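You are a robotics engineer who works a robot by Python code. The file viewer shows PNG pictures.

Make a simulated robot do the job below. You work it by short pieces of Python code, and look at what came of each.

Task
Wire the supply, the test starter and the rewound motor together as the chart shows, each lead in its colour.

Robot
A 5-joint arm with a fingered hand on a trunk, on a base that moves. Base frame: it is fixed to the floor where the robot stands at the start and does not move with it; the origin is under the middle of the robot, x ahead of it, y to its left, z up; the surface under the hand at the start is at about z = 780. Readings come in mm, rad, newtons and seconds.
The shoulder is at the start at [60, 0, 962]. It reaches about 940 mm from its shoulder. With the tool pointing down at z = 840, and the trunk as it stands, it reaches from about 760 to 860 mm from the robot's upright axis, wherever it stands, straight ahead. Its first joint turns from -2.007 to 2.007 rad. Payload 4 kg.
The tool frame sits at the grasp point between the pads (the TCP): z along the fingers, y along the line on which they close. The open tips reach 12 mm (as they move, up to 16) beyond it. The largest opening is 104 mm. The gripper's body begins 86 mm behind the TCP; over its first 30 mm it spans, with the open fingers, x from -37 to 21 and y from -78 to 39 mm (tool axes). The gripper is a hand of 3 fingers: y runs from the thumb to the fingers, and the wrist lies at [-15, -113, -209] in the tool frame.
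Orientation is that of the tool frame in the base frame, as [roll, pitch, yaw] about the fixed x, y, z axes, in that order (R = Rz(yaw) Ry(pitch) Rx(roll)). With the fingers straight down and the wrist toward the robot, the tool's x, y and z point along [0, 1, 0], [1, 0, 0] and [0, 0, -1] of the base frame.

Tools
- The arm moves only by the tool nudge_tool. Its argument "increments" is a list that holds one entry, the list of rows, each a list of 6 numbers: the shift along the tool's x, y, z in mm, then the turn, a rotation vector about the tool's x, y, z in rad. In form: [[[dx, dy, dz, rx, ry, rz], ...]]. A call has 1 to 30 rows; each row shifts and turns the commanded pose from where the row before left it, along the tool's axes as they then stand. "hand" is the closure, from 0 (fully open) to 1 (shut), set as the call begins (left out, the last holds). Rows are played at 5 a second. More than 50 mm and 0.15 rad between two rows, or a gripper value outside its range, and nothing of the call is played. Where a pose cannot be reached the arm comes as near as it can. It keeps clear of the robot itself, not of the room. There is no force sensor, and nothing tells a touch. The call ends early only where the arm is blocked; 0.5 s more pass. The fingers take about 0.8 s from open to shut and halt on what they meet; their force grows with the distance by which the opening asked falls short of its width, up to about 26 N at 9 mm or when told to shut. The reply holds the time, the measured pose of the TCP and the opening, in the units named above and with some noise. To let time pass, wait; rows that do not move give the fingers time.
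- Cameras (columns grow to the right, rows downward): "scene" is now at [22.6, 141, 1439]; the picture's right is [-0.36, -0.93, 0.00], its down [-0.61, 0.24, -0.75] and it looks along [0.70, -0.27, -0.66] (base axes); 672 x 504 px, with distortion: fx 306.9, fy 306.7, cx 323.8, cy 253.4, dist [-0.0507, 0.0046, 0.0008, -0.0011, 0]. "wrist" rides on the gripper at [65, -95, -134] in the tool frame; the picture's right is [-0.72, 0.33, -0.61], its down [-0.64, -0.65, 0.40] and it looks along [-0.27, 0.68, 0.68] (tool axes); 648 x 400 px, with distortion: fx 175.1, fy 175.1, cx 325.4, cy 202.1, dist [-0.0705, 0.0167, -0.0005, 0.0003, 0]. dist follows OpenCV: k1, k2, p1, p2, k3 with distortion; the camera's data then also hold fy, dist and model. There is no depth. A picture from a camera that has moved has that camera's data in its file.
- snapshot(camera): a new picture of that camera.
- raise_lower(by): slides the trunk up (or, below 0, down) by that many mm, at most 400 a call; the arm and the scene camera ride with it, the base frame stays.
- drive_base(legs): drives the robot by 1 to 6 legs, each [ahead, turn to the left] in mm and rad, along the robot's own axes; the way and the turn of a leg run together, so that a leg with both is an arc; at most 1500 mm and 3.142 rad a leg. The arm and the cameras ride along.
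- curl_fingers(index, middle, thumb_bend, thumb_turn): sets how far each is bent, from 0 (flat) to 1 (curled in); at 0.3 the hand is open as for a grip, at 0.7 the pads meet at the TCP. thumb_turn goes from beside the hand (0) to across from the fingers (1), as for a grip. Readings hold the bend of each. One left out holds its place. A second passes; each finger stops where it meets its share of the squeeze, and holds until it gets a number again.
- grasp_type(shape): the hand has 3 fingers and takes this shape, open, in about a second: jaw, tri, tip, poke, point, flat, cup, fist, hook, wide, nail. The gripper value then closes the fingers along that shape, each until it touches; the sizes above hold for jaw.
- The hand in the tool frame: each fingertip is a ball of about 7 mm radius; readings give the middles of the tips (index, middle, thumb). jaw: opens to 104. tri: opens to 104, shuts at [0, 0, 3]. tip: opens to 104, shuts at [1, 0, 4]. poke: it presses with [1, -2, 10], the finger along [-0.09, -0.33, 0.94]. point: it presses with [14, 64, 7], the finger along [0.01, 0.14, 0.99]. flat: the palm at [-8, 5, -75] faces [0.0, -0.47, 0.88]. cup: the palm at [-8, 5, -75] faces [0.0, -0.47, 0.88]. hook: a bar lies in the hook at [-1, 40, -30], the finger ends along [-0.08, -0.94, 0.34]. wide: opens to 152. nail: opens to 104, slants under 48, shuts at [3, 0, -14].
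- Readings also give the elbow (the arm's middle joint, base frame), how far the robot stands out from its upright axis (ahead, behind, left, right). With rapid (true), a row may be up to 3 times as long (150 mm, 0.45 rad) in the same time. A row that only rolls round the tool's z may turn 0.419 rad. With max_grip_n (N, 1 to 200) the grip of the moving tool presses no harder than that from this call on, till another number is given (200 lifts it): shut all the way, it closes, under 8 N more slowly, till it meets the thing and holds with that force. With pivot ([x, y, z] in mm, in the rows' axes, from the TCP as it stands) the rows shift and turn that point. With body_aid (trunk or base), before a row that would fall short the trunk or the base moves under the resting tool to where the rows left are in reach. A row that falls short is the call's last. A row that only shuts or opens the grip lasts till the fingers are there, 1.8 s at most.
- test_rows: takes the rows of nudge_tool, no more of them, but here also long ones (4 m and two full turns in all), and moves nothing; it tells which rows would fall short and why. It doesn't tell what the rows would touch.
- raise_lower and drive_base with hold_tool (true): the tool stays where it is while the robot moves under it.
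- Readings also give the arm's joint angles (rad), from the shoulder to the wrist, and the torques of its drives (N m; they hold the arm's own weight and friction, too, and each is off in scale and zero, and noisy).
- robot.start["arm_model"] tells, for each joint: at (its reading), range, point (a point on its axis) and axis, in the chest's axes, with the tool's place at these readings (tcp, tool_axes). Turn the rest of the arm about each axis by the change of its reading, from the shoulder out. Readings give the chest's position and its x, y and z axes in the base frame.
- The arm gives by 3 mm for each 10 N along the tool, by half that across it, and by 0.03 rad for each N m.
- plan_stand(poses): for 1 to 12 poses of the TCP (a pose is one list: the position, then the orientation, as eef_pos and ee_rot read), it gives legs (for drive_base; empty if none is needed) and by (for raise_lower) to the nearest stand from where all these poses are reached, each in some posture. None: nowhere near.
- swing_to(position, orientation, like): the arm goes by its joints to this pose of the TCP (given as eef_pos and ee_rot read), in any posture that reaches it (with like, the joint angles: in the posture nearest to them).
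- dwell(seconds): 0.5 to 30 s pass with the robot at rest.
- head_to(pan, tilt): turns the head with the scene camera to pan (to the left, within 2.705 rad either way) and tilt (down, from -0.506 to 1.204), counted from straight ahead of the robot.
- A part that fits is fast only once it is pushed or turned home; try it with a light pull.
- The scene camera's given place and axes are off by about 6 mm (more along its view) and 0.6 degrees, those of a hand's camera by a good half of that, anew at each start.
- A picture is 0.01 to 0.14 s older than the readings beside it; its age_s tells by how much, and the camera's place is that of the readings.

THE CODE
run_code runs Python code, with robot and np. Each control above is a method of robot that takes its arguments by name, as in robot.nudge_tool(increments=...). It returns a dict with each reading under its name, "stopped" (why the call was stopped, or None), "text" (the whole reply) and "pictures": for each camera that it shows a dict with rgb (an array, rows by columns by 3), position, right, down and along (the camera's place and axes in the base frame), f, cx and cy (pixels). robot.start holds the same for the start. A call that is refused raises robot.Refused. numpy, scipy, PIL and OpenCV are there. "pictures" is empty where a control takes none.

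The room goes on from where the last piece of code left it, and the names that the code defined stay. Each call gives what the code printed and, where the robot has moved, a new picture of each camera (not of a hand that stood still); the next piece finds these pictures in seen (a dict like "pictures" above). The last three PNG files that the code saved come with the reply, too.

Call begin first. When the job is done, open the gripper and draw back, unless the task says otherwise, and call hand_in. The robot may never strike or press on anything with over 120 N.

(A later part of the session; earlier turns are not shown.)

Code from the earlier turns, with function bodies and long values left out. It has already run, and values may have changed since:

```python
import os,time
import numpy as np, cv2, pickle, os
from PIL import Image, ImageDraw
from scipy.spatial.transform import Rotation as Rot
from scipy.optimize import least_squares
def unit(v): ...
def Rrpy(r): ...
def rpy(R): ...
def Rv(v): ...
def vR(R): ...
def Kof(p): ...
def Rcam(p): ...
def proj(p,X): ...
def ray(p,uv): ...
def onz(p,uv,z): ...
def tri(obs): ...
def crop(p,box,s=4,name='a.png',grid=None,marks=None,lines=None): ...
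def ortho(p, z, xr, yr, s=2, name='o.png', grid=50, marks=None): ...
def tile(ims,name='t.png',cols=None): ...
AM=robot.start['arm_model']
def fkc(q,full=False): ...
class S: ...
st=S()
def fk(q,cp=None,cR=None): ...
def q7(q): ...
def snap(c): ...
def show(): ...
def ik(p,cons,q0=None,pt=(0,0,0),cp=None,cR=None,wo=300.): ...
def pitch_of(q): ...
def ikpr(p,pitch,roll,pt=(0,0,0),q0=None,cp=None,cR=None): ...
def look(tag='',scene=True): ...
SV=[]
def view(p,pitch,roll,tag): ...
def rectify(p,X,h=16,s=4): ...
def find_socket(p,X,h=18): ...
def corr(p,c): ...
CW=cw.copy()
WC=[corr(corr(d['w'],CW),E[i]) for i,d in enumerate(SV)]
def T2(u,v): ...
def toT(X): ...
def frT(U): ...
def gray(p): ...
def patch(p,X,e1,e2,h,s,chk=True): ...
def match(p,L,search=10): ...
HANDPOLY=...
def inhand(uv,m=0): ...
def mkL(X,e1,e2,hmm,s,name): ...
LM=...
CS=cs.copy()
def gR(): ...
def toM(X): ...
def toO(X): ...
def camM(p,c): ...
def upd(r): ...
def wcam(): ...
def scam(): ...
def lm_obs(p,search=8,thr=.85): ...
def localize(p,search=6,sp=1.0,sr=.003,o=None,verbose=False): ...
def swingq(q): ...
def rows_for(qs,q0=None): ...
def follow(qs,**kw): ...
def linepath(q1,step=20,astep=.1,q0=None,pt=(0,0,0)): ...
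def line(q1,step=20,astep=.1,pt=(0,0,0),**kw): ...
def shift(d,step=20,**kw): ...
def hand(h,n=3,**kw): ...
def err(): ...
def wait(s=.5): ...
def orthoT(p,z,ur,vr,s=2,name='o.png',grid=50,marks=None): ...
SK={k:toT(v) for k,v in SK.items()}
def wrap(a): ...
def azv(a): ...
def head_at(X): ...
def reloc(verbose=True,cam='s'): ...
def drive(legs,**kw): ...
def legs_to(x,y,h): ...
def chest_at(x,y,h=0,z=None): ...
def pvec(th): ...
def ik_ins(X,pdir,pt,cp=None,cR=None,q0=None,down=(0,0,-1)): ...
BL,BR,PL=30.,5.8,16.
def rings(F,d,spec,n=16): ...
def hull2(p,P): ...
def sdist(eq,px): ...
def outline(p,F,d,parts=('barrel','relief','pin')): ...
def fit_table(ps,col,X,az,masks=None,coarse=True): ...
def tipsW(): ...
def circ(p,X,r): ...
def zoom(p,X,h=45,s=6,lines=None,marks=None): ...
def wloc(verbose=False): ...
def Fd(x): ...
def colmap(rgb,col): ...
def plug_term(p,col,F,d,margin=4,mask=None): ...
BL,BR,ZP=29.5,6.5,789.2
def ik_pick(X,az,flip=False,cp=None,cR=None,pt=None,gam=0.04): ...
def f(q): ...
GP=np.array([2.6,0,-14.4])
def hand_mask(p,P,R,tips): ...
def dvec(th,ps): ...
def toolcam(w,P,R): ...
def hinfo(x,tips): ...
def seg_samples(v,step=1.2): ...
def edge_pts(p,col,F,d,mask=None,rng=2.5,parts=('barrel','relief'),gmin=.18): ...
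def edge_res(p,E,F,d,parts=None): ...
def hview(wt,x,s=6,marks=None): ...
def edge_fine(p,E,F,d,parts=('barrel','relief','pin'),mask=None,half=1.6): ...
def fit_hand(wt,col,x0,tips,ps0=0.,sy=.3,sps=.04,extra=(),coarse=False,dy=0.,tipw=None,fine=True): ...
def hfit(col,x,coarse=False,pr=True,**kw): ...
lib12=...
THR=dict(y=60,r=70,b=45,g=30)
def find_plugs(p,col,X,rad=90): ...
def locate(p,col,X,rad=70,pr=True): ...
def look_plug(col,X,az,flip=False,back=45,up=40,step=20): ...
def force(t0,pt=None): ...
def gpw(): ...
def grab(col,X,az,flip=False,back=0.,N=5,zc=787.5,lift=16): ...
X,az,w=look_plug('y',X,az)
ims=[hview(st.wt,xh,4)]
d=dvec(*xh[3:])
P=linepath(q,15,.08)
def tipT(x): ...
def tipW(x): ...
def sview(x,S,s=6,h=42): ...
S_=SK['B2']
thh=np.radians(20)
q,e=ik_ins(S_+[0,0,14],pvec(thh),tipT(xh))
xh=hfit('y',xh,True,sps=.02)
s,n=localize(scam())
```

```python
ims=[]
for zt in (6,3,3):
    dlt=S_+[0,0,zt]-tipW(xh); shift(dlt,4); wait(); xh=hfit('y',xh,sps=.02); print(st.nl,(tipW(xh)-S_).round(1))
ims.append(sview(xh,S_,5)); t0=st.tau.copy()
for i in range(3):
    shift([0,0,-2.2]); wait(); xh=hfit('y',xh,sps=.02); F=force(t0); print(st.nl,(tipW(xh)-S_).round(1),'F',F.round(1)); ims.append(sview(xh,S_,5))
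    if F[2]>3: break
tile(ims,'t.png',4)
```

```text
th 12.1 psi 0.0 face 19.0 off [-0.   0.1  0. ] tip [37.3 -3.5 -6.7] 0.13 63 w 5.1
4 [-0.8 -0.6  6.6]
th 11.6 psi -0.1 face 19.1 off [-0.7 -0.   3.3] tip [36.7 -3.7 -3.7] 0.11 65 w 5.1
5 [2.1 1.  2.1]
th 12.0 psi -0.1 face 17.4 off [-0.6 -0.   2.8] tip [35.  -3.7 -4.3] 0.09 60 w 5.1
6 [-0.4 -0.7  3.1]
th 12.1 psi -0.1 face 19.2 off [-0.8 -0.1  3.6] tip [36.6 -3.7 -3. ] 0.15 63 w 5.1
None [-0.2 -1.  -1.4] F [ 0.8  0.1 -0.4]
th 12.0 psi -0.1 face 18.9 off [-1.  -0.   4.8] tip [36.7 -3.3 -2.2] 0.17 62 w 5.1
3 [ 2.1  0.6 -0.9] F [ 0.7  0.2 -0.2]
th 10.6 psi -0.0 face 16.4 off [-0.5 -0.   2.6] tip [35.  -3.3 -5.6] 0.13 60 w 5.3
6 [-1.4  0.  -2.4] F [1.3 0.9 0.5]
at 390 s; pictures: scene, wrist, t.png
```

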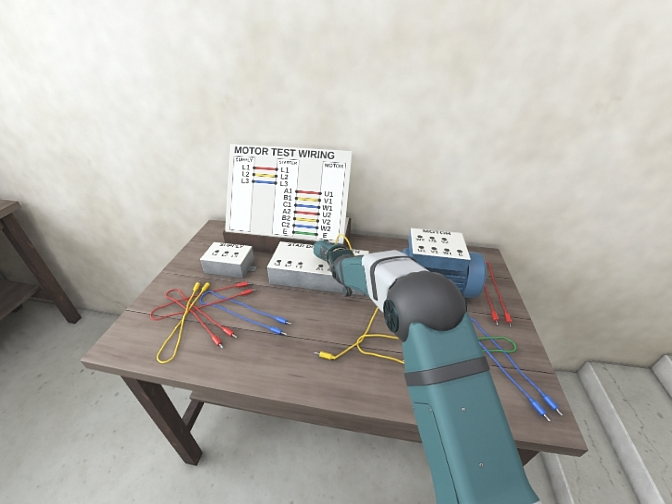

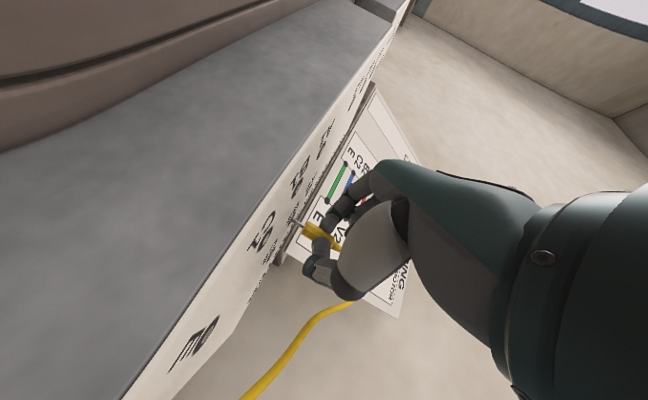

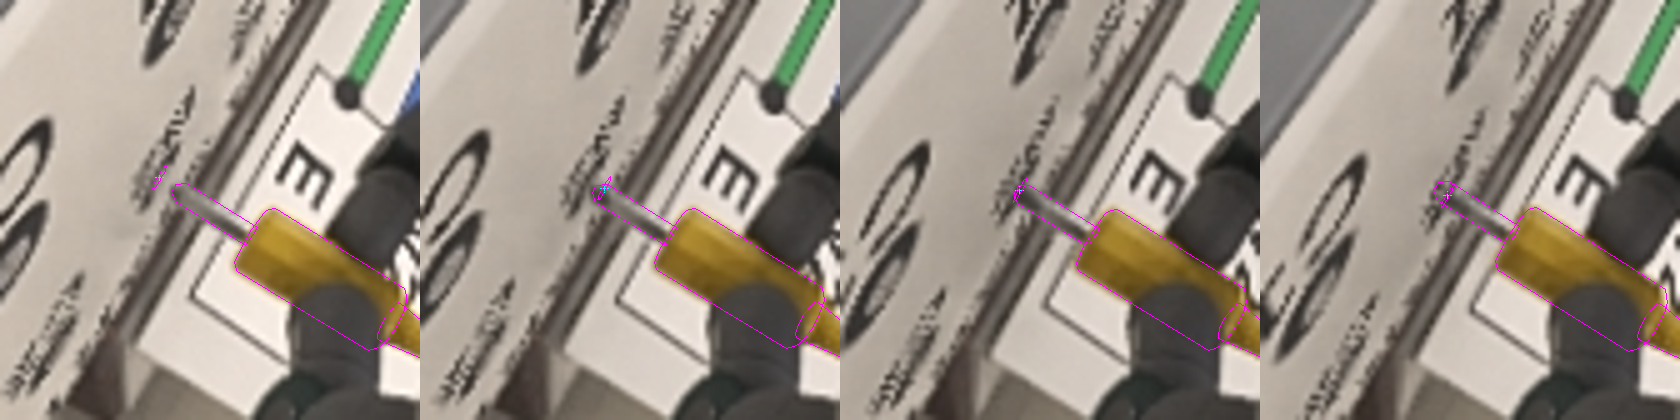

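```python
TC=[toolcam(corr(d['w'],CW),d['p'],d['R']) for d in SV]
P_=np.array([t['position'] for t in TC]); print(P_.mean(0),P_.std(0)); Rm=Rot.from_matrix([Rcam(t) for t in TC]); print(np.std([vR(Rm.mean().as_matrix().T@Rcam(t)) for t in TC],0)*1000)
print('now',st.wt['position'])
CT_P=np.median(P_,0); CT_R=Rm.mean().as_matrix()
lib13 = r'''
def wloc(verbose=False):
    """wrist picture, placed by the landmarks; also the true tool pose"""
    w=wcam(); wl,n=localize(w,verbose=verbose); st.wraw=w
    st.Rt=Rcam(wl)@CT_R.T; st.pt=wl['position']-st.Rt@CT_P; st.nl=n; st.wl=wl
    return wl
def hfit(col,x,coarse=False,pr=True,**kw):
    kw.setdefault('sps',.02)
    w=wloc(); wt=toolcam(w,st.pt,st.Rt); x,e,n=fit_hand(wt,col,x,st.tips,coarse=coarse,**kw)
    if pr: print(hinfo(x,st.tips),round(e,2),n,'w',st.w)
    st.wt=wt; st.fe=e; st.fn=n; return x
def tipT(x): return x[:3]+dvec(x[3],x[4])*PL
def tipW(x): return st.pt+st.Rt@tipT(x)
def sview(x,S,s=6,h=42):
    w=st.wl; F=st.pt+st.Rt@x[:3]; d=st.Rt@dvec(x[3],x[4]); t=np.linspace(0,2*np.pi,30); ring=lambda r:proj(w,S+r*np.c_[np.cos(t),np.sin(t),0*t])
    u=proj(w,F+d*4).round(); return crop(w,(u[0]-h,u[1]-h,u[0]+h,u[1]+h),s,None,lines=outline(w,F,d)+[ring(2.3)],marks=[proj(w,S)])
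'''
open('lib13.py','w').write(lib13); exec(lib13)
ims=[]
for i in range(3):
    xh=hfit('y',xh); print(st.nl,(tipW(xh)-S_).round(1))
for i in range(3):
    shift([0,0,-2.]); wait(); xh=hfit('y',xh); F=force(t0); print(st.nl,(tipW(xh)-S_).round(1),'dir',(st.Rt@dvec(*xh[3:])).round(2),'F',F.round(1)); ims.append(sview(xh,S_,5))
    if F[2]>4: break
tile(ims,'t.png',4)
```

```text
[  62.346  -89.04  -132.056] [1.143 0.799 0.978]
[1.471 1.642 1.245]
now [  61.284  -88.136 -132.927]
th 10.2 psi -0.1 face 17.4 off [-0.9 -0.   4.9] tip [35.7 -3.4 -3.4] 0.18 62 w 5.3
6 [ 0.1  0.6 -2.5]
th 10.3 psi -0.1 face 17.4 off [-0.9 -0.   4.9] tip [35.7 -3.4 -3.4] 0.18 62 w 5.3
6 [ 0.1  0.6 -2.5]
th 10.2 psi -0.1 face 17.4 off [-0.9 -0.   4.9] tip [35.6 -3.4 -3.4] 0.18 62 w 5.3
6 [ 0.1  0.6 -2.5]
th 16.2 psi -0.3 face 17.7 off [-0.9 -0.1  3.1] tip [36.  -3.2 -1. ] 0.18 64 w 3.3
3 [ 3.   1.2 -4.2] dir [-0.07  0.01 -1.  ] F [1.3 1.6 4.1]
at 391 s; pictures: scene, wrist, t.png
```

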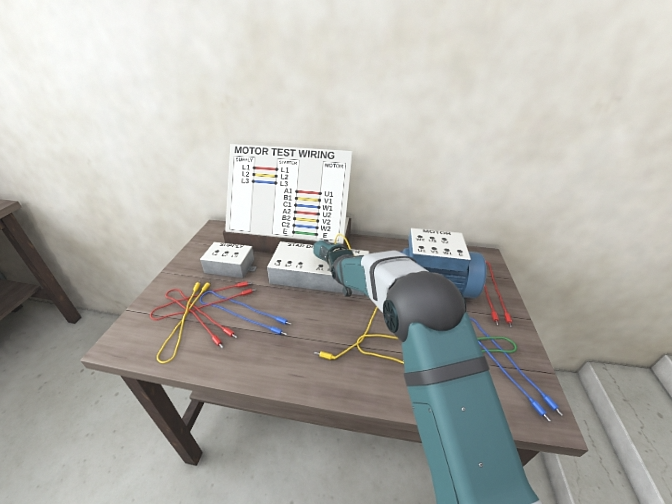

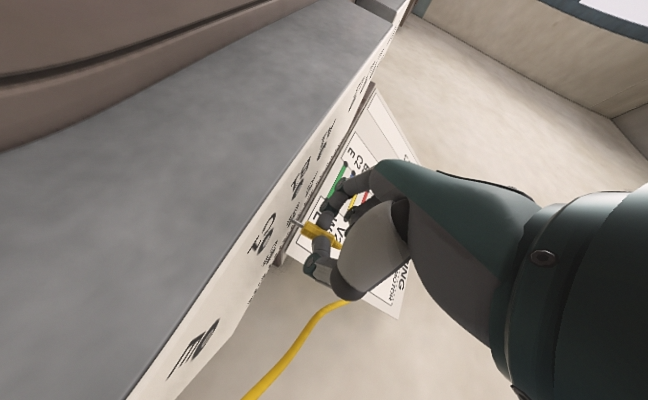

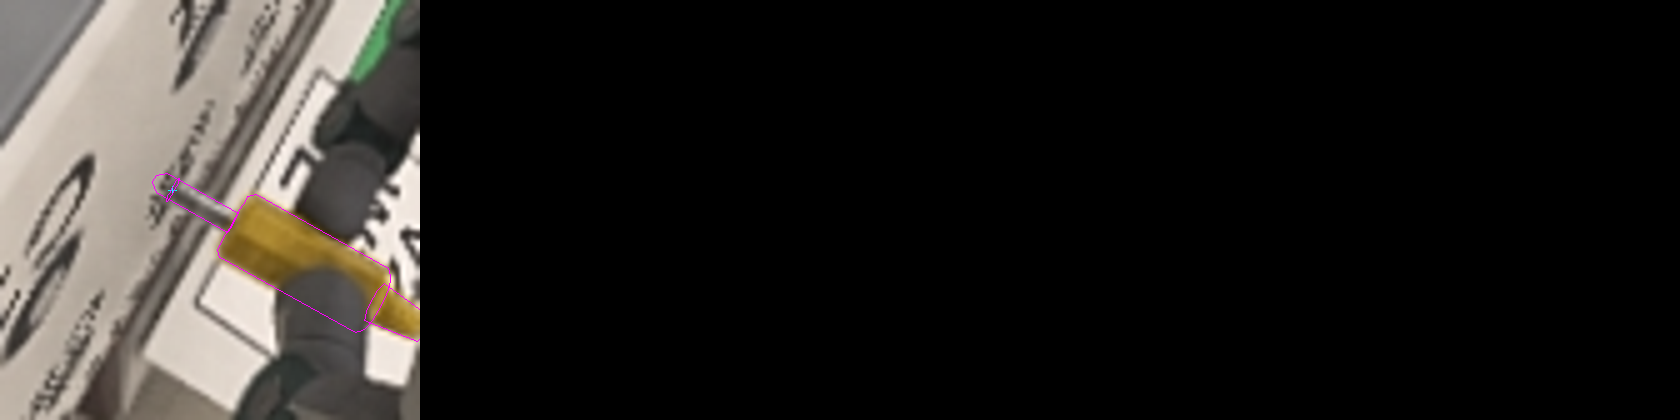

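```python
print(st.tips.tolist(),st.r['bend'],st.w)
wait(1); print(st.tips.tolist(),st.r['bend'],st.w,force(t0)); xh=hfit('y',xh)
crop(st.wl,(265,150,385,300),7,'a.png',lines=[circ(st.wl,st.pt+st.Rt@t,7) for t in st.tips])
```

```text
[[6.0, 7.6, -11.8], [-8.4, -2.0, -59.0], [3.2, -13.6, -15.2]] [0.75, 1.0, 0.5, 1.0] 3.3
[[8.3, 8.0, -12.0], [-8.4, -2.0, -59.0], [3.3, -13.4, -15.5]] [0.75, 1.0, 0.5, 1.0] 3.5 [0.923 2.34  2.13 ]
th 18.8 psi 0.2 face 16.7 off [-1.1 -0.   3.1] tip [35.7 -2.6 -0.1] 0.14 65 w 3.5
at 392 s; pictures: scene, wrist, a.png
```

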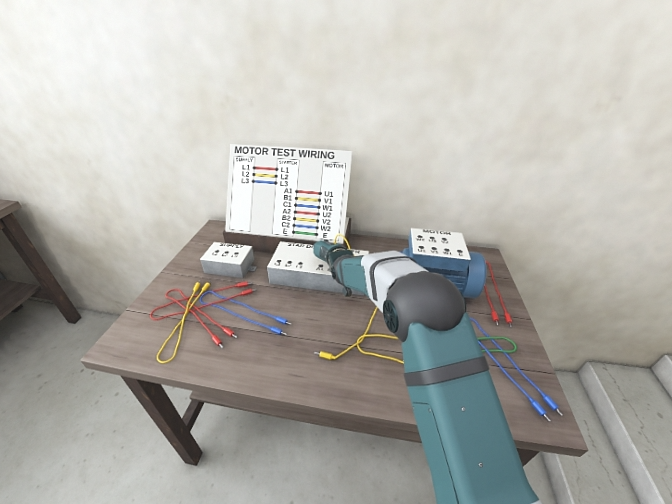

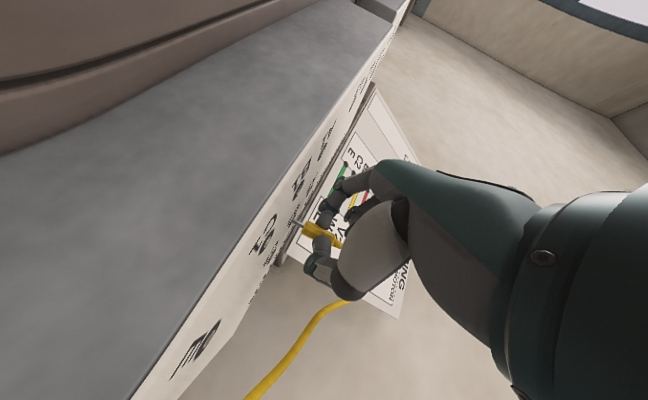

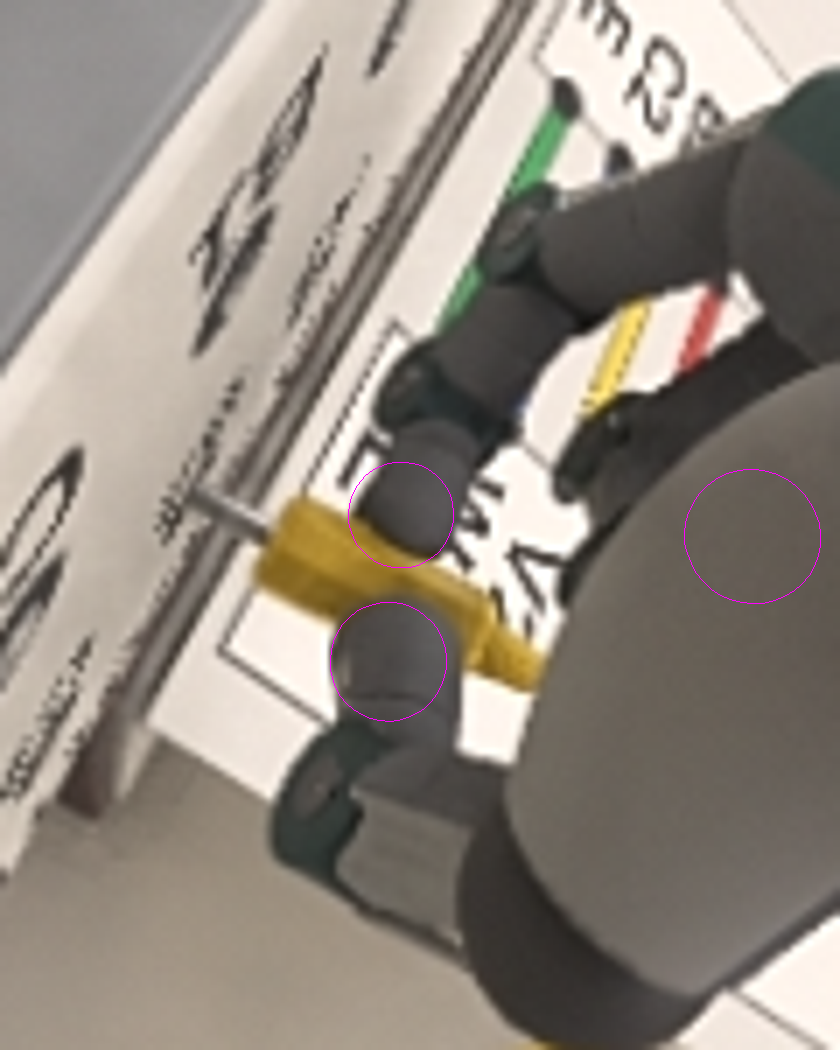

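```python
ims=[]
for i in range(8):
    shift([0,0,-2.]); xh=hfit('y',xh,pr=False); F=force(t0); T=tipW(xh)-S_
    print(st.nl,T.round(1),'dir',(st.Rt@dvec(*xh[3:])).round(2),'F',F.round(1),st.w,st.tips[[0,2]].tolist()); ims.append(sview(xh,S_,5))
    if F[2]>14 or T[2]<-15.5: break
tile(ims,'t.png',4)
```

```text
3 [ 2.5  1.2 -5.1] dir [-0.09  0.02 -1.  ] F [-1.1 -0.9  4.4] 3.9 [[4.7, 8.5, -12.9], [2.6, -13.2, -15.2]]
3 [ 3.2  1.6 -6.8] dir [-0.07  0.02 -1.  ] F [3.  0.3 3.4] 3.9 [[5.4, 7.2, -12.7], [3.1, -12.1, -14.6]]
3 [ 2.9  1.1 -9. ] dir [-0.08  0.02 -1.  ] F [2.1 1.6 4.3] 3.7 [[5.4, 7.2, -12.7], [3.1, -12.1, -14.6]]
3 [ 2.3  1.1 -9.4] dir [-0.08  0.03 -1.  ] F [-0.4  1.8  7.4] 3.8 [[5.4, 7.2, -12.7], [3.1, -12.1, -14.6]]
None [  0.4  -0.  -11.6] dir [-0.07  0.02 -1.  ] F [-1.3  2.2  9.7] 3.8 [[5.4, 7.2, -12.7], [3.0, -13.2, -15.0]]
3 [ 1.5  0.9 -9.9] dir [-0.06  0.03 -1.  ] F [-3.5  1.7 11.6] 3.9 [[5.4, 7.2, -12.7], [3.0, -13.2, -15.0]]
3 [ 1.8  0.4 -9.6] dir [-0.05  0.02 -1.  ] F [-3.3  1.2 13.7] 4.2 [[5.4, 7.2, -12.7], [3.0, -13.2, -15.0]]
None [  0.9   0.3 -13. ] dir [-0.05  0.02 -1.  ] F [-4.1  0.3 14.9] 4.4 [[5.4, 7.2, -12.7], [3.0, -13.2, -15.0]]
at 396 s; pictures: scene, wrist, t.png
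```

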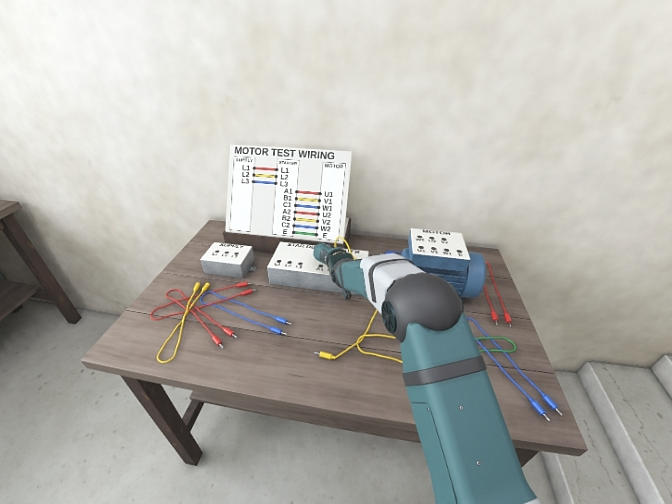

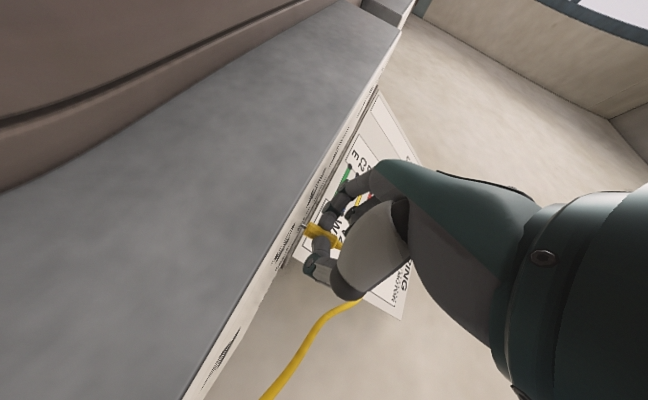

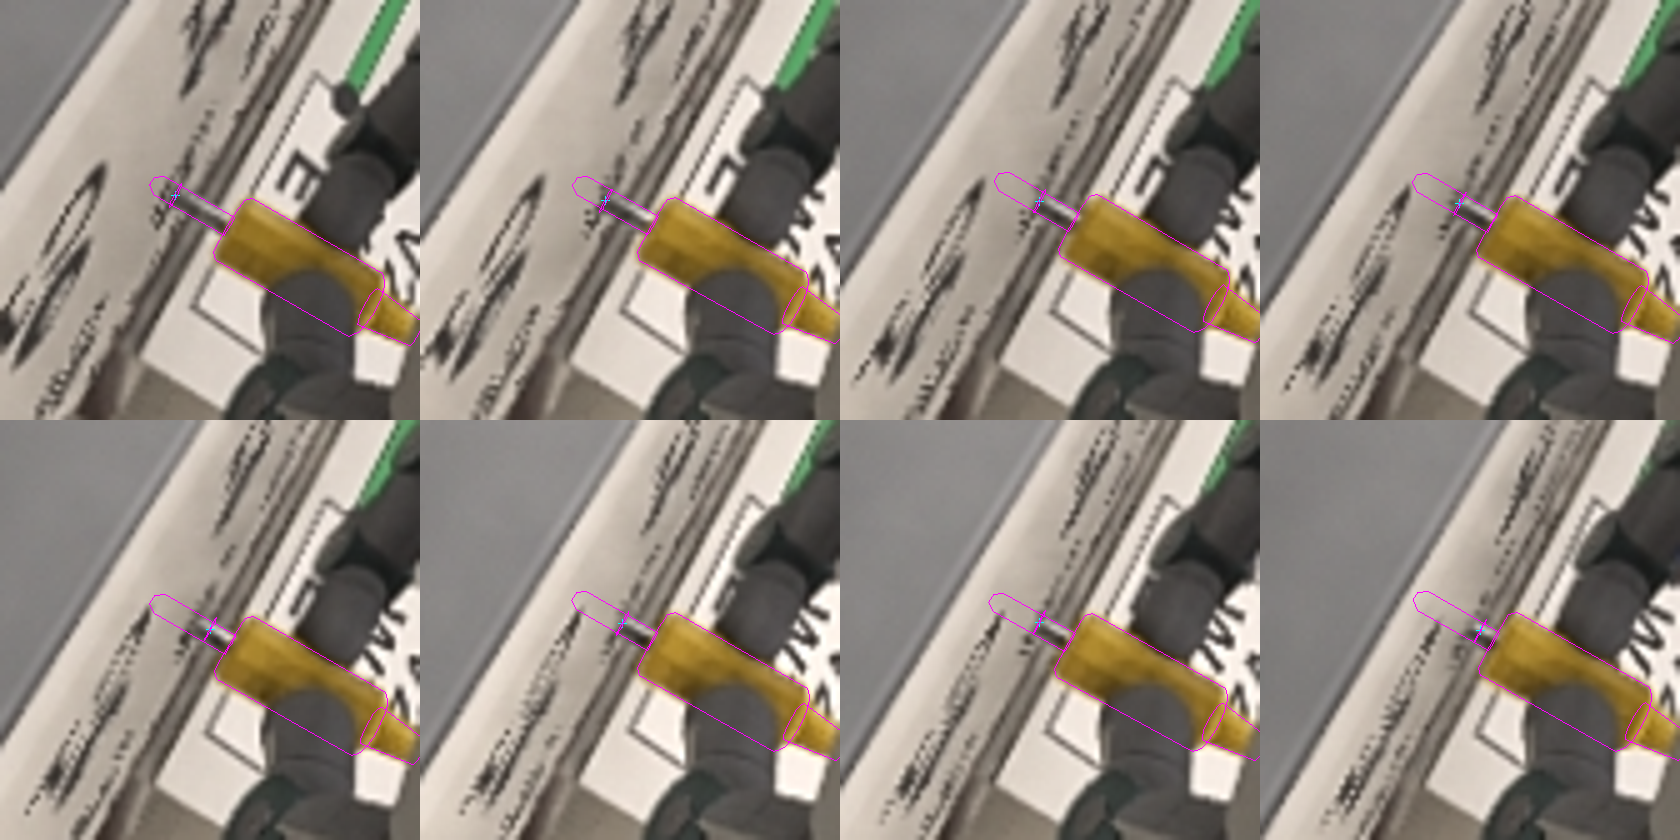

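```python
def camT(p):
    q=dict(p)
    for k in ('position','right','down','along'): q[k]=toT(p[k])
    return q
WT=[camT(p) for p in WC]
Lc=[L for L in LM if L['name']=='chart']; cc=np.mean([L['X'] for L in Lc],0); eC=Lc[0]['e1']; eCv=Lc[0]['e2']; print(cc,eC,eCv)
ez=np.eye(3)
PLN={'chart':dict(o=cc,e1=eC,e2=eCv,r1=(-190,170),r2=(-230,220)),
 'supply':dict(o=np.array([0,0,841.65]),e1=ez[0],e2=ez[1],r1=(665,800),r2=(340,510)),
 'starter':dict(o=np.array([0,0,852.35]),e1=ez[0],e2=ez[1],r1=(655,825),r2=(-50,285)),
 'motor':dict(o=np.array([0,0,957.2]),e1=ez[0],e2=ez[1],r1=(660,815),r2=(-315,-135))}
HM=np.zeros((400,648),np.uint8); cv2.fillPoly(HM,[HANDPOLY],1); HM=cv2.dilate(HM,np.ones((5,5),np.uint8))
ims=[]
for k,P in PLN.items():
    s=2.; a=np.arange(P['r1'][0],P['r1'][1],1/s); b=np.arange(P['r2'][0],P['r2'][1],1/s); A,B=np.meshgrid(a,b,indexing='ij')
    X3=P['o']+A[...,None]*P['e1']+B[...,None]*P['e2']; num=0; den=1e-12
    for p in WT:
        if (p['position']-P['o'])@np.cross(P['e1'],P['e2'])<=0: continue
        c=(X3-p['position'])@Rcam(p); uv=proj(p,X3).astype(np.float32)
        ok=(c[...,2]>0)&(np.hypot(c[...,0],c[...,1])<2.3*c[...,2])&(uv[...,0]>2)&(uv[...,0]<645)&(uv[...,1]>2)&(uv[...,1]<397)
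        ok&=cv2.remap(HM,uv[...,0],uv[...,1],cv2.INTER_NEAREST)==0
        if ok.sum()<500: continue
        g1=np.gradient(uv,axis=0)*s; g2=np.gradient(uv,axis=1)*s
        det=abs(g1[...,0]*g2[...,1]-g1[...,1]*g2[...,0]); fr=np.sqrt((g1**2).sum(-1)+(g2**2).sum(-1)); sm=np.minimum(det/np.maximum(fr,1e-6),.9)
        I=cv2.remap(gray(p),uv[...,0],uv[...,1],cv2.INTER_CUBIC); I=I/np.percentile(I[ok],80)
        wg=np.where(ok,sm,0)**8*np.minimum(cv2.distanceTransform(ok.astype(np.uint8),cv2.DIST_L2,3)/20,1)**2
        num=num+wg*I; den=den+wg
    P['T']=(num/den*200).astype(np.float32); P['s']=s
    ims.append(crop(np.clip(P['T'][::-1,::-1],0,255).astype(np.uint8),(0,0,P['T'].shape[1],P['T'].shape[0]),1,None).convert('RGB'))
T=Image.new('RGB',(1600,740)); T.paste(ims[0],(0,0)); T.paste(ims[2],(910,0)); T.paste(ims[1],(910,360)); T.paste(ims[3],(1255,360)); T.save('t.png')
```

```text
[ 917.199  253.055 1009.586] [ 0.499 -0.     0.866] [-0.001  1.     0.001]
code49:25: RuntimeWarning: overflow encountered in multiply
  det=abs(g1[...,0]*g2[...,1]-g1[...,1]*g2[...,0]); fr=np.sqrt((g1**2).sum(-1)+(g2**2).sum(-1)); sm=np.minimum(det/np.maximum(fr,1e-6),.9)
code49:25: RuntimeWarning: invalid value encountered in subtract
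  det=abs(g1[...,0]*g2[...,1]-g1[...,1]*g2[...,0]); fr=np.sqrt((g1**2).sum(-1)+(g2**2).sum(-1)); sm=np.minimum(det/np.maximum(fr,1e-6),.9)
code49:25: RuntimeWarning: overflow encountered in square
  det=abs(g1[...,0]*g2[...,1]-g1[...,1]*g2[...,0]); fr=np.sqrt((g1**2).sum(-1)+(g2**2).sum(-1)); sm=np.minimum(det/np.maximum(fr,1e-6),.9)
numpy/_core/_methods.py:51: RuntimeWarning: overflow encountered in reduce
  return umr_sum(a, axis, dtype, out, keepdims, initial, where)
code49:25: RuntimeWarning: overflow encountered in add
  det=abs(g1[...,0]*g2[...,1]-g1[...,1]*g2[...,0]); fr=np.sqrt((g1**2).sum(-1)+(g2**2).sum(-1)); sm=np.minimum(det/np.maximum(fr,1e-6),.9)
at 396 s; pictures: t.png
```

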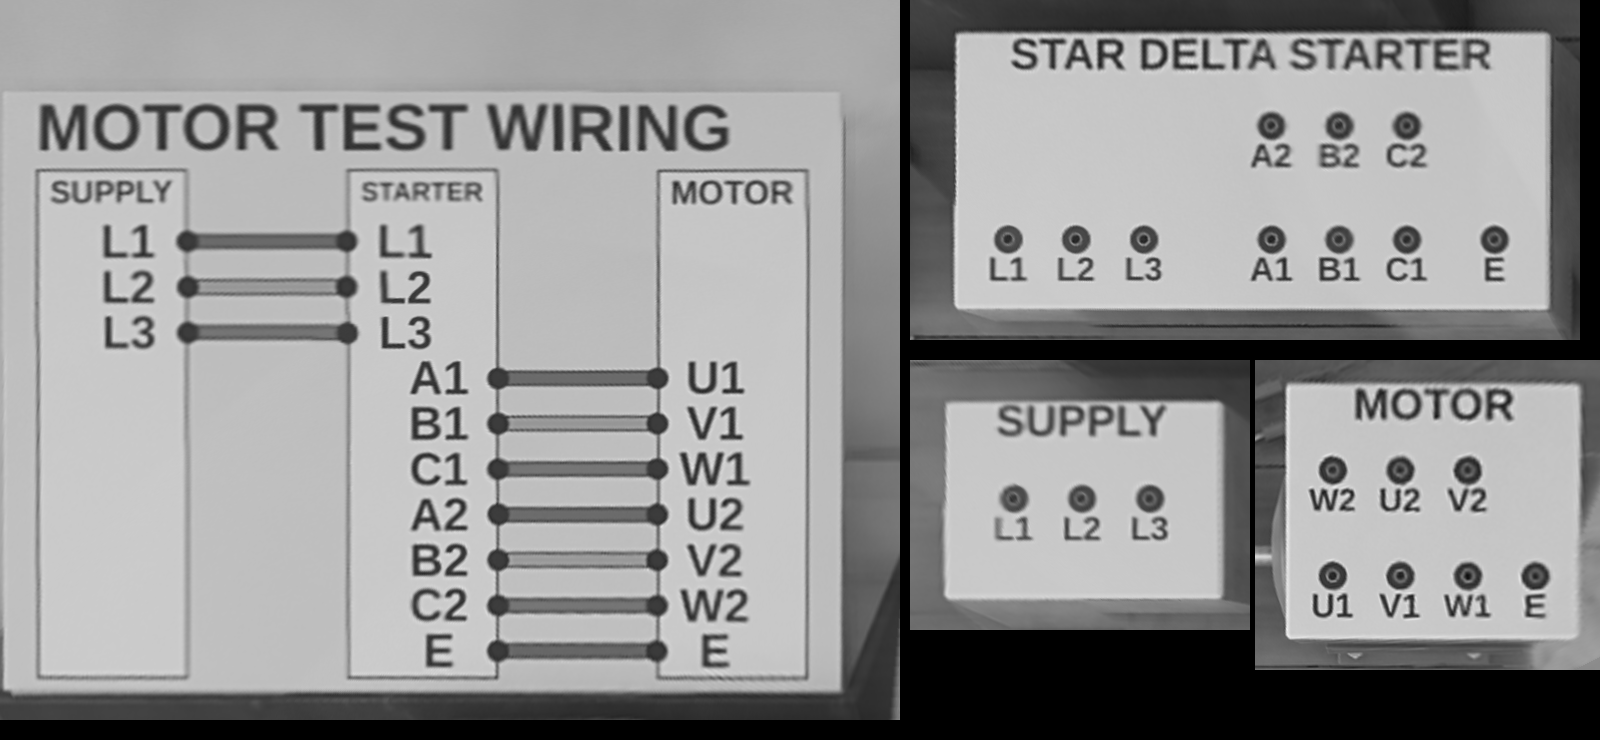

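```python
EXT={'chart':((-175.5,124),(-200.5,218.5)),'starter':((670.5,809),(-35,262)),'supply':((680.5,779),(353.5,492)),'motor':((676,803.5),(-297.5,-151))}
for k,P in PLN.items():
    P['ext']=EXT[k]; T=np.nan_to_num(P['T']); a=P['r1'][0]+np.arange(T.shape[0])/2; b=P['r2'][0]+np.arange(T.shape[1])/2
    inner=((a>EXT[k][0][0]+2)&(a<EXT[k][0][1]-2))[:,None]&((b>EXT[k][1][0]+2.5)&(b<EXT[k][1][1]-2.5))[None]
    P['T']=np.where(inner,T,195).astype(np.float32)
pickle.dump(dict(CW=CW,CS=CS,SK=SK,LM=LM,PLN=PLN,CT_P=CT_P,CT_R=CT_R,AM=AM),open('cal.pkl','wb'))
lib14 = r'''
_RAYS={}
def cam_rays(p):
    H,Wd=p['rgb'].shape[:2]
    if Wd not in _RAYS:
        u,v=np.meshgrid(np.arange(Wd*2)/2-.25,np.arange(H*2)/2-.25); q=dict(p); q['right'],q['down'],q['along']=np.eye(3)
        _RAYS[Wd]=ray(q,np.stack([u,v],-1)).astype(np.float32)
    return _RAYS[Wd]
def render(p):
    Dc=cam_rays(p); R=Rcam(p); H2,W2=Dc.shape[:2]; I=np.full((H2,W2),95,np.float32); Z=np.full((H2,W2),1e9,np.float32); ID=np.zeros((H2,W2),np.uint8)
    for n,(k,P) in enumerate(PLN.items()):
        B=np.array([P['e1'],P['e2'],np.cross(P['e1'],P['e2'])]); o=B@(p['position']-P['o'])
        if o[2]<=0.5: continue
        D=Dc@(B@R).T.astype(np.float32); t=np.float32(-o[2])/np.minimum(D[...,2],np.float32(-1e-6)); a=np.float32(o[0])+t*D[...,0]; b=np.float32(o[1])+t*D[...,1]; (a0,a1),(b0,b1)=P['ext']
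        m=(a>a0)&(a<a1)&(b>b0)&(b<b1)&(t<Z)
        if not m.any(): continue
        T=cv2.remap(P['T'],np.clip((b-P['r2'][0])*2,-5,5000).astype(np.float32),np.clip((a-P['r1'][0])*2,-5,5000).astype(np.float32),cv2.INTER_LINEAR)
        I[m]=T[m]; Z[m]=t[m]; ID[m]=n+1
    I=cv2.resize(I,(W2//2,H2//2),interpolation=cv2.INTER_AREA); return I,ID[::2,::2]
def dense_obs(p,rng=4,h=7,stride=7,thr=.88):
    I,ID=render(p); I=cv2.GaussianBlur(I,(0,0),.8); Gm=cv2.GaussianBlur(gray(p),(0,0),.8); H,Wd=I.shape
    gy,gx=np.gradient(I); bx=lambda A:cv2.boxFilter(A,-1,(2*h+1,2*h+1)); xx,xy,yy=bx(gx*gx),bx(gx*gy),bx(gy*gy)
    PL_=list(PLN.values()); out=[]
    for v in range(h+rng+1,H-h-rng-1,stride):
        for u in range(h+rng+1,Wd-h-rng-1,stride):
            if ID[v,u]==0 or xx[v,u]+yy[v,u]<25: continue
            ids=ID[v-h:v+h+1,u-h:u+h+1]; other=(ids!=ID[v,u])
            if (other&(ids>0)).any(): continue
            C=cv2.matchTemplate(Gm[v-h-rng:v+h+rng+1,u-h-rng:u+h+rng+1],I[v-h:v+h+1,u-h:u+h+1],cv2.TM_CCOEFF_NORMED)
            ev,V=np.linalg.eigh(np.array([[xx[v,u],xy[v,u]],[xy[v,u],yy[v,u]]])); lin=ev[0]<.04*ev[1]
            ii,jj=np.mgrid[-rng:rng+1,-rng:rng+1]; i,j=np.unravel_index((C-.002*(ii*ii+jj*jj)).argmax(),C.shape)
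            if C[i,j]<thr or min(i,j)==0 or max(i,j)==2*rng: continue
            g=np.array([C[i,j+1]-C[i,j-1],C[i+1,j]-C[i-1,j]])/2
            Hs=np.array([[C[i,j+1]-2*C[i,j]+C[i,j-1],(C[i+1,j+1]-C[i+1,j-1]-C[i-1,j+1]+C[i-1,j-1])/4],[0,C[i+1,j]-2*C[i,j]+C[i-1,j]]]); Hs[1,0]=Hs[0,1]
            if lin:
                n=V[:,1]; cu=n@Hs@n
                if cu>-1e-3: continue
                d=-n*(n@g)/cu; Wt=np.array([n*0,n])
            else:
                if np.linalg.eigvalsh(Hs)[1]>-1e-3: continue
                d=-np.linalg.solve(Hs,g); Wt=(V*np.sqrt(ev/ev[1])).T
            if abs(d).max()>1.5: continue
            wgt=1/(.1+ (1-C[i,j])*2)*(.35 if other.any() else 1)
            out.append((u,v,u+j-rng+d[0],v+i-rng+d[1],ID[v,u]-1,Wt*wgt))
    if not out: return None
    A=np.array([o[:5] for o in out],float); d=ray(p,A[:,:2]); X=np.zeros((len(A),3))
    for n,P in enumerate(PL_):
        m=A[:,4]==n; nn=np.cross(P['e1'],P['e2']); X[m]=p['position']+d[m]*(((P['o']-p['position'])@nn)/(d[m]@nn))[:,None]
    return X,A[:,2:4],np.array([o[5] for o in out]),A[:,4]
def localize(p,verbose=False,sp=1.2,sr=.003,its=(5,2),**kw):
    c=np.zeros(6); n=None
    for rng in its:
        o=dense_obs(corr(p,c),rng)
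        if o is None or len(o[0])<6: break
        X,U,Wt,ids=o; n=len(X)
        def f(c,k):
            r=np.einsum('nij,nj->ni',Wt,proj(corr(p,c),X)-U); q=(r*r).sum(1)/k**2; r=r*np.sqrt(np.log1p(q)/(q+1e-12))[:,None]
            return np.r_[r.ravel()*.5,c[:3]/sp,c[3:]/sr]
        for k in ((8,2) if rng>2 else (1.5,)): c=least_squares(f,c,x_scale=[1,1,1,.002,.002,.002],args=(k,),max_nfev=20).x
    q=corr(p,c)
    if verbose and n: print('loc n',np.bincount(ids.astype(int),minlength=4),'res',np.median(np.linalg.norm(proj(q,X)-U,axis=1)).round(2),'dpos',(q['position']-p['position']).round(1),'drot',(Rcam(p)@c[3:]*1000).round(1))
    return q,n
'''
open('lib14.py','w').write(lib14); exec(lib14)
t1=time.time(); w=wloc(True); print(time.time()-t1)
for i in (2,10,4):
    q,n=localize(corr(WT[i],np.array([1,-1,1,.003,0,.002])),True); print(q['position']-WT[i]['position'])
xh=hfit('y',xh); print((tipW(xh)-S_).round(1), st.pt-fk(st.qc)[0])
I,ID=render(st.wl); ov=st.wl['rgb'].copy(); ov[...,0]=np.where(ID>0,np.clip(I,0,255),ov[...,0])
tile([crop(ov,(170,80,420,400),2.5,None),sview(xh,S_,9)])
```

```text
loc n [33  0 14  0] res 0.2 dpos [0.8 0.1 1.7] drot [1.8 0.9 2. ]
3.7224819660186768
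loc n [528   0 469  54] res 0.07 dpos [-1.7  0.4 -0.2] drot [-2.2  2.5 -0.3]
[-0.055  0.021 -0.052]
loc n [668 133 148   0] res 0.14 dpos [-1.2  0.5 -0.6] drot [-0.3  3.2  1.5]
[ 0.143 -0.504 -0.247]
loc n [  0   0  36 229] res 0.08 dpos [-1.5  1.  -0.4] drot [-1.   2.9 -0.4]
[-0.112 -0.019 -0.072]
th 16.5 psi 0.1 face 16.2 off [-0.8  0.   2.7] tip [34.3 -2.9 -2. ] 0.21 57 w 4.4
[  1.6   0.8 -11.4] [1.022 0.869 8.201]
at 396 s; pictures: t.png
```

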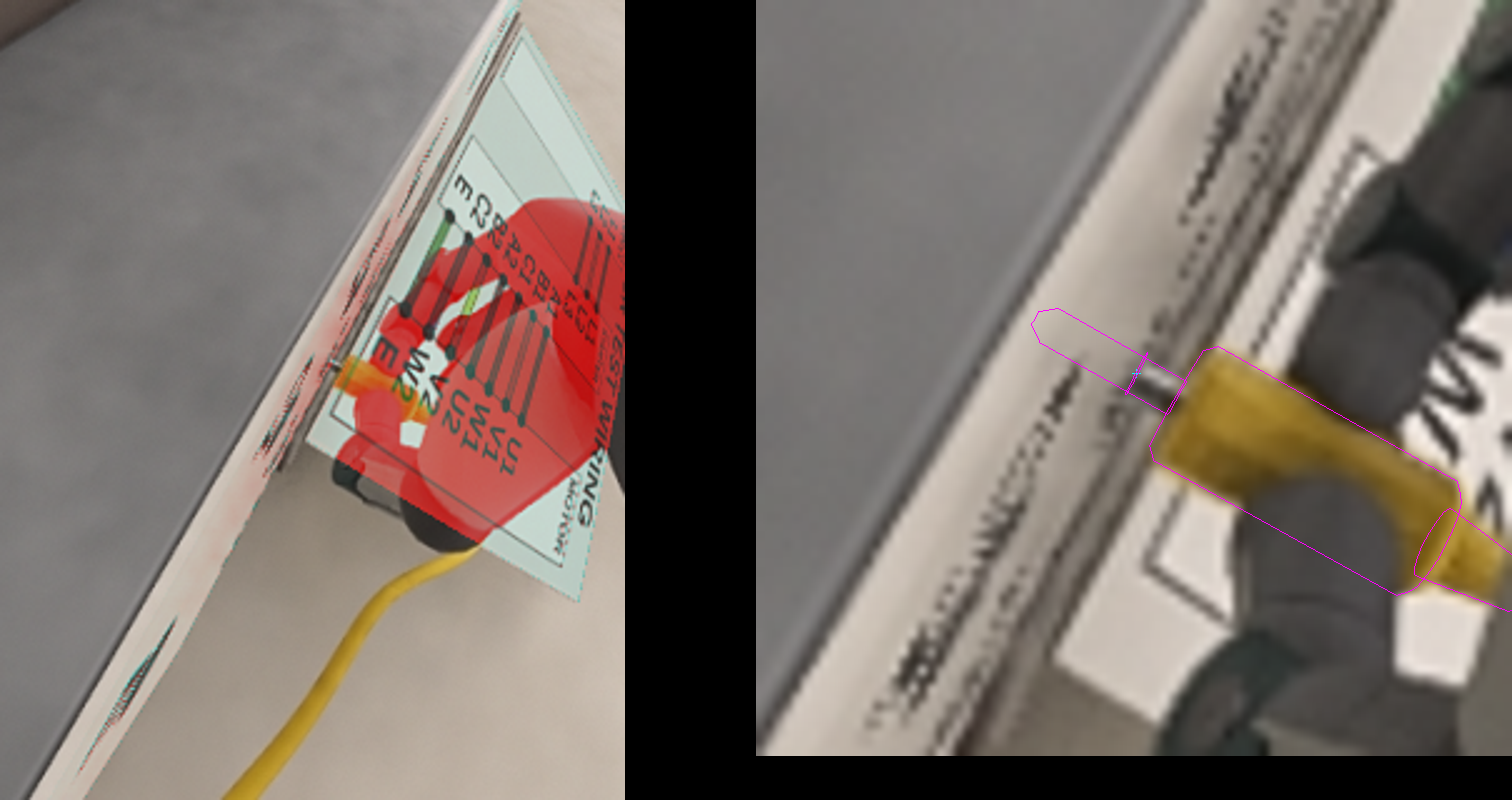

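```python
ims=[]
for i in range(8):
    shift([-1.2 if i<2 else 0,0,-2.]); xh=hfit('y',xh,pr=False); F=force(t0); T=tipW(xh)-S_
    print(st.nl,T.round(1),'dir',(st.Rt@dvec(*xh[3:])).round(2),'F',F.round(1),(st.pt-fk(st.qc)[0]).round(1),st.w,st.tips[[0,2]].tolist()); ims.append(sview(xh,S_,5))
    if F[2]>24 or T[2]<-15.6: break
tile(ims,'t.png',4)
```

```text
35 [  1.1   0.9 -16.5] dir [-0.04  0.02 -1.  ] F [-1.6 -0.8 11.6] [0.8 1.6 5.6] 4.2 [[5.4, 7.2, -12.7], [3.0, -13.2, -15.0]]
at 398 s; pictures: scene, wrist, t.png
```

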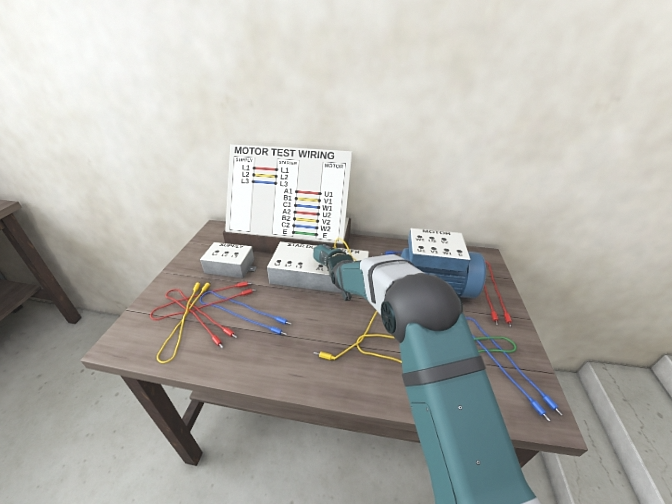

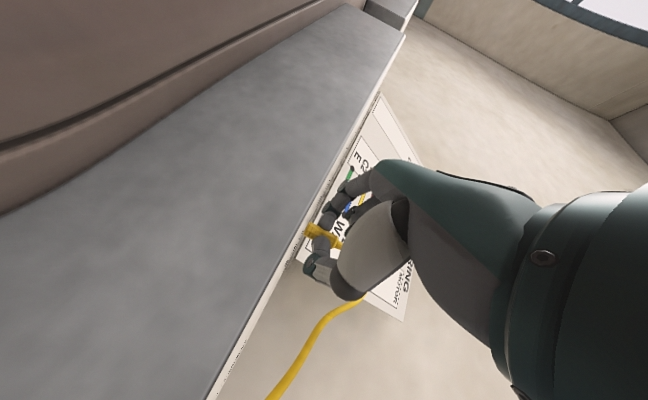

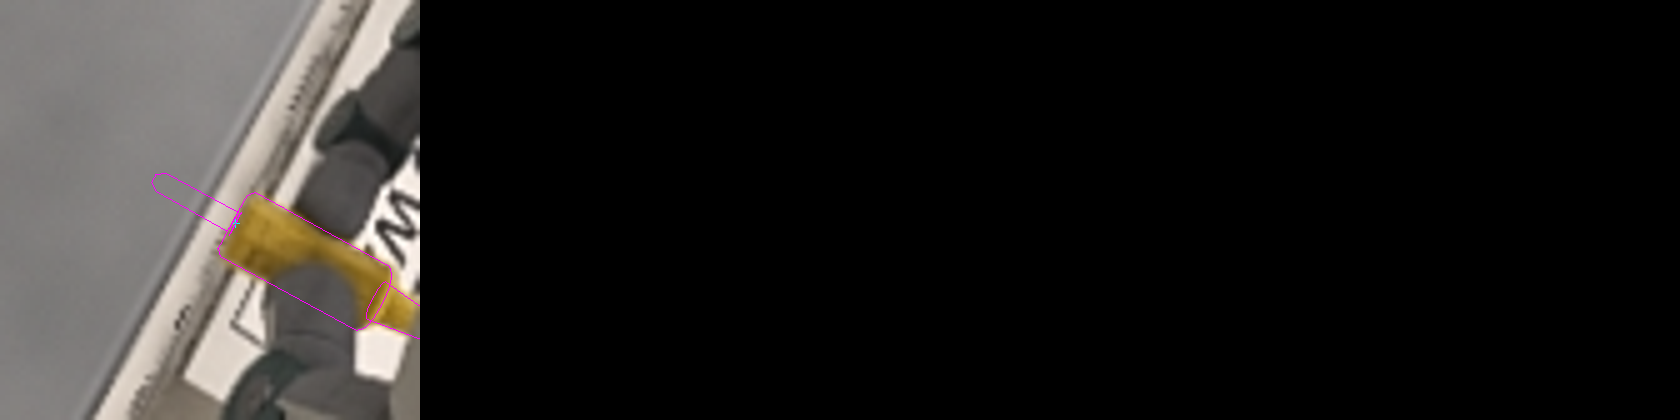

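```python
shift([0,0,-3]); xh=hfit('y',xh,pr=False); print((tipW(xh)-S_).round(1),force(t0).round(1))
shift([0,0,7],3); wait(); xh=hfit('y',xh,pr=False); print((tipW(xh)-S_).round(1),force(t0).round(1))
for i in range(3):
    shift([0,0,1.5]); wait(); xh=hfit('y',xh,pr=False); F=force(t0); print((tipW(xh)-S_).round(1),F.round(1))
    if F[2]<-2.5: break
shift([0,0,-4]); wait(); print(force(t0).round(1))
hand(.78,5); print(st.w)
R=fk(st.qc)[1]; shift(-R[:,2]*35,7); shift(-R[:,2]*30+[0,0,15],10); wait(); w=wloc(True)
zoom(w,S_+[0,0,20],50,7,lines=outline(w,S_,np.array([0,0,-1.]),('barrel','relief'))).save('a.png')
```

```text
[  1.5   0.9 -16.3] [-0.1  1.5 15.4]
[  0.9   0.7 -16. ] [1.5 3.2 4.8]
[ -0.1   0.8 -16.7] [2.  3.3 2.6]
[ -0.6   1.  -16.8] [-1.2  2.5  0.4]
[ -0.4   0.7 -16. ] [ 0.2  1.3 -3. ]
[-0.5  1.6  3. ]
23.1
loc n [53  1 99  0] res 0.23 dpos [1.1 0.4 1.3] drot [ 1.6 -0.9 -1.4]
at 410 s; pictures: scene, wrist, a.png
```

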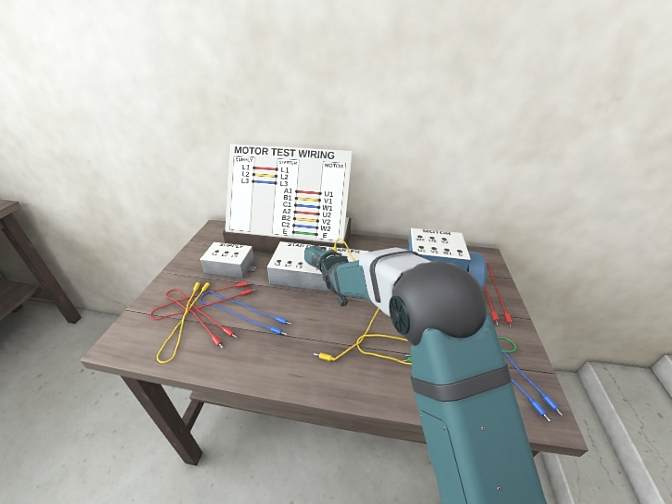

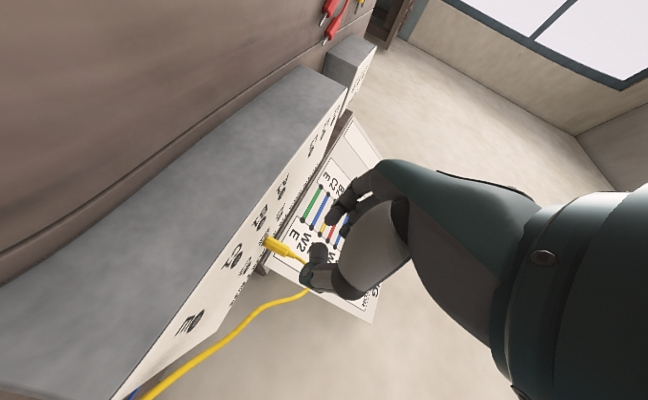

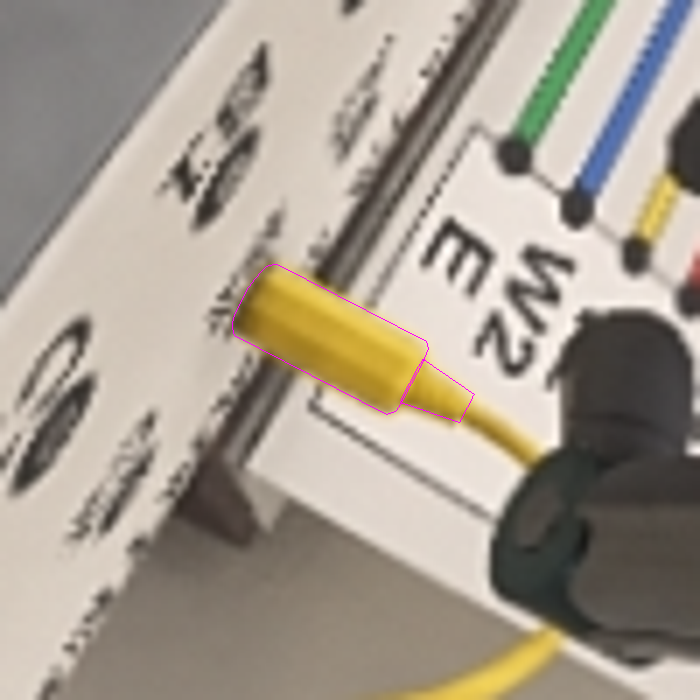

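```python
shift([-60,0,60],20)
q,e=ikpr([520,-20,1060],2.5,0); line(q,30,.12); wait(); w=wloc()
q,e=ikpr([250,-620,1100],2.5,0); swingq(q); head_at([600,-50,790]); s,n=localize(scam())
ortho(s,786,(300,950),(-520,650),1.3,'o.png'); ortho(w,786,(300,850),(-420,300),1.6,'a.png')
```

```text
at 420 s; pictures: scene, wrist, o.png, a.png
```

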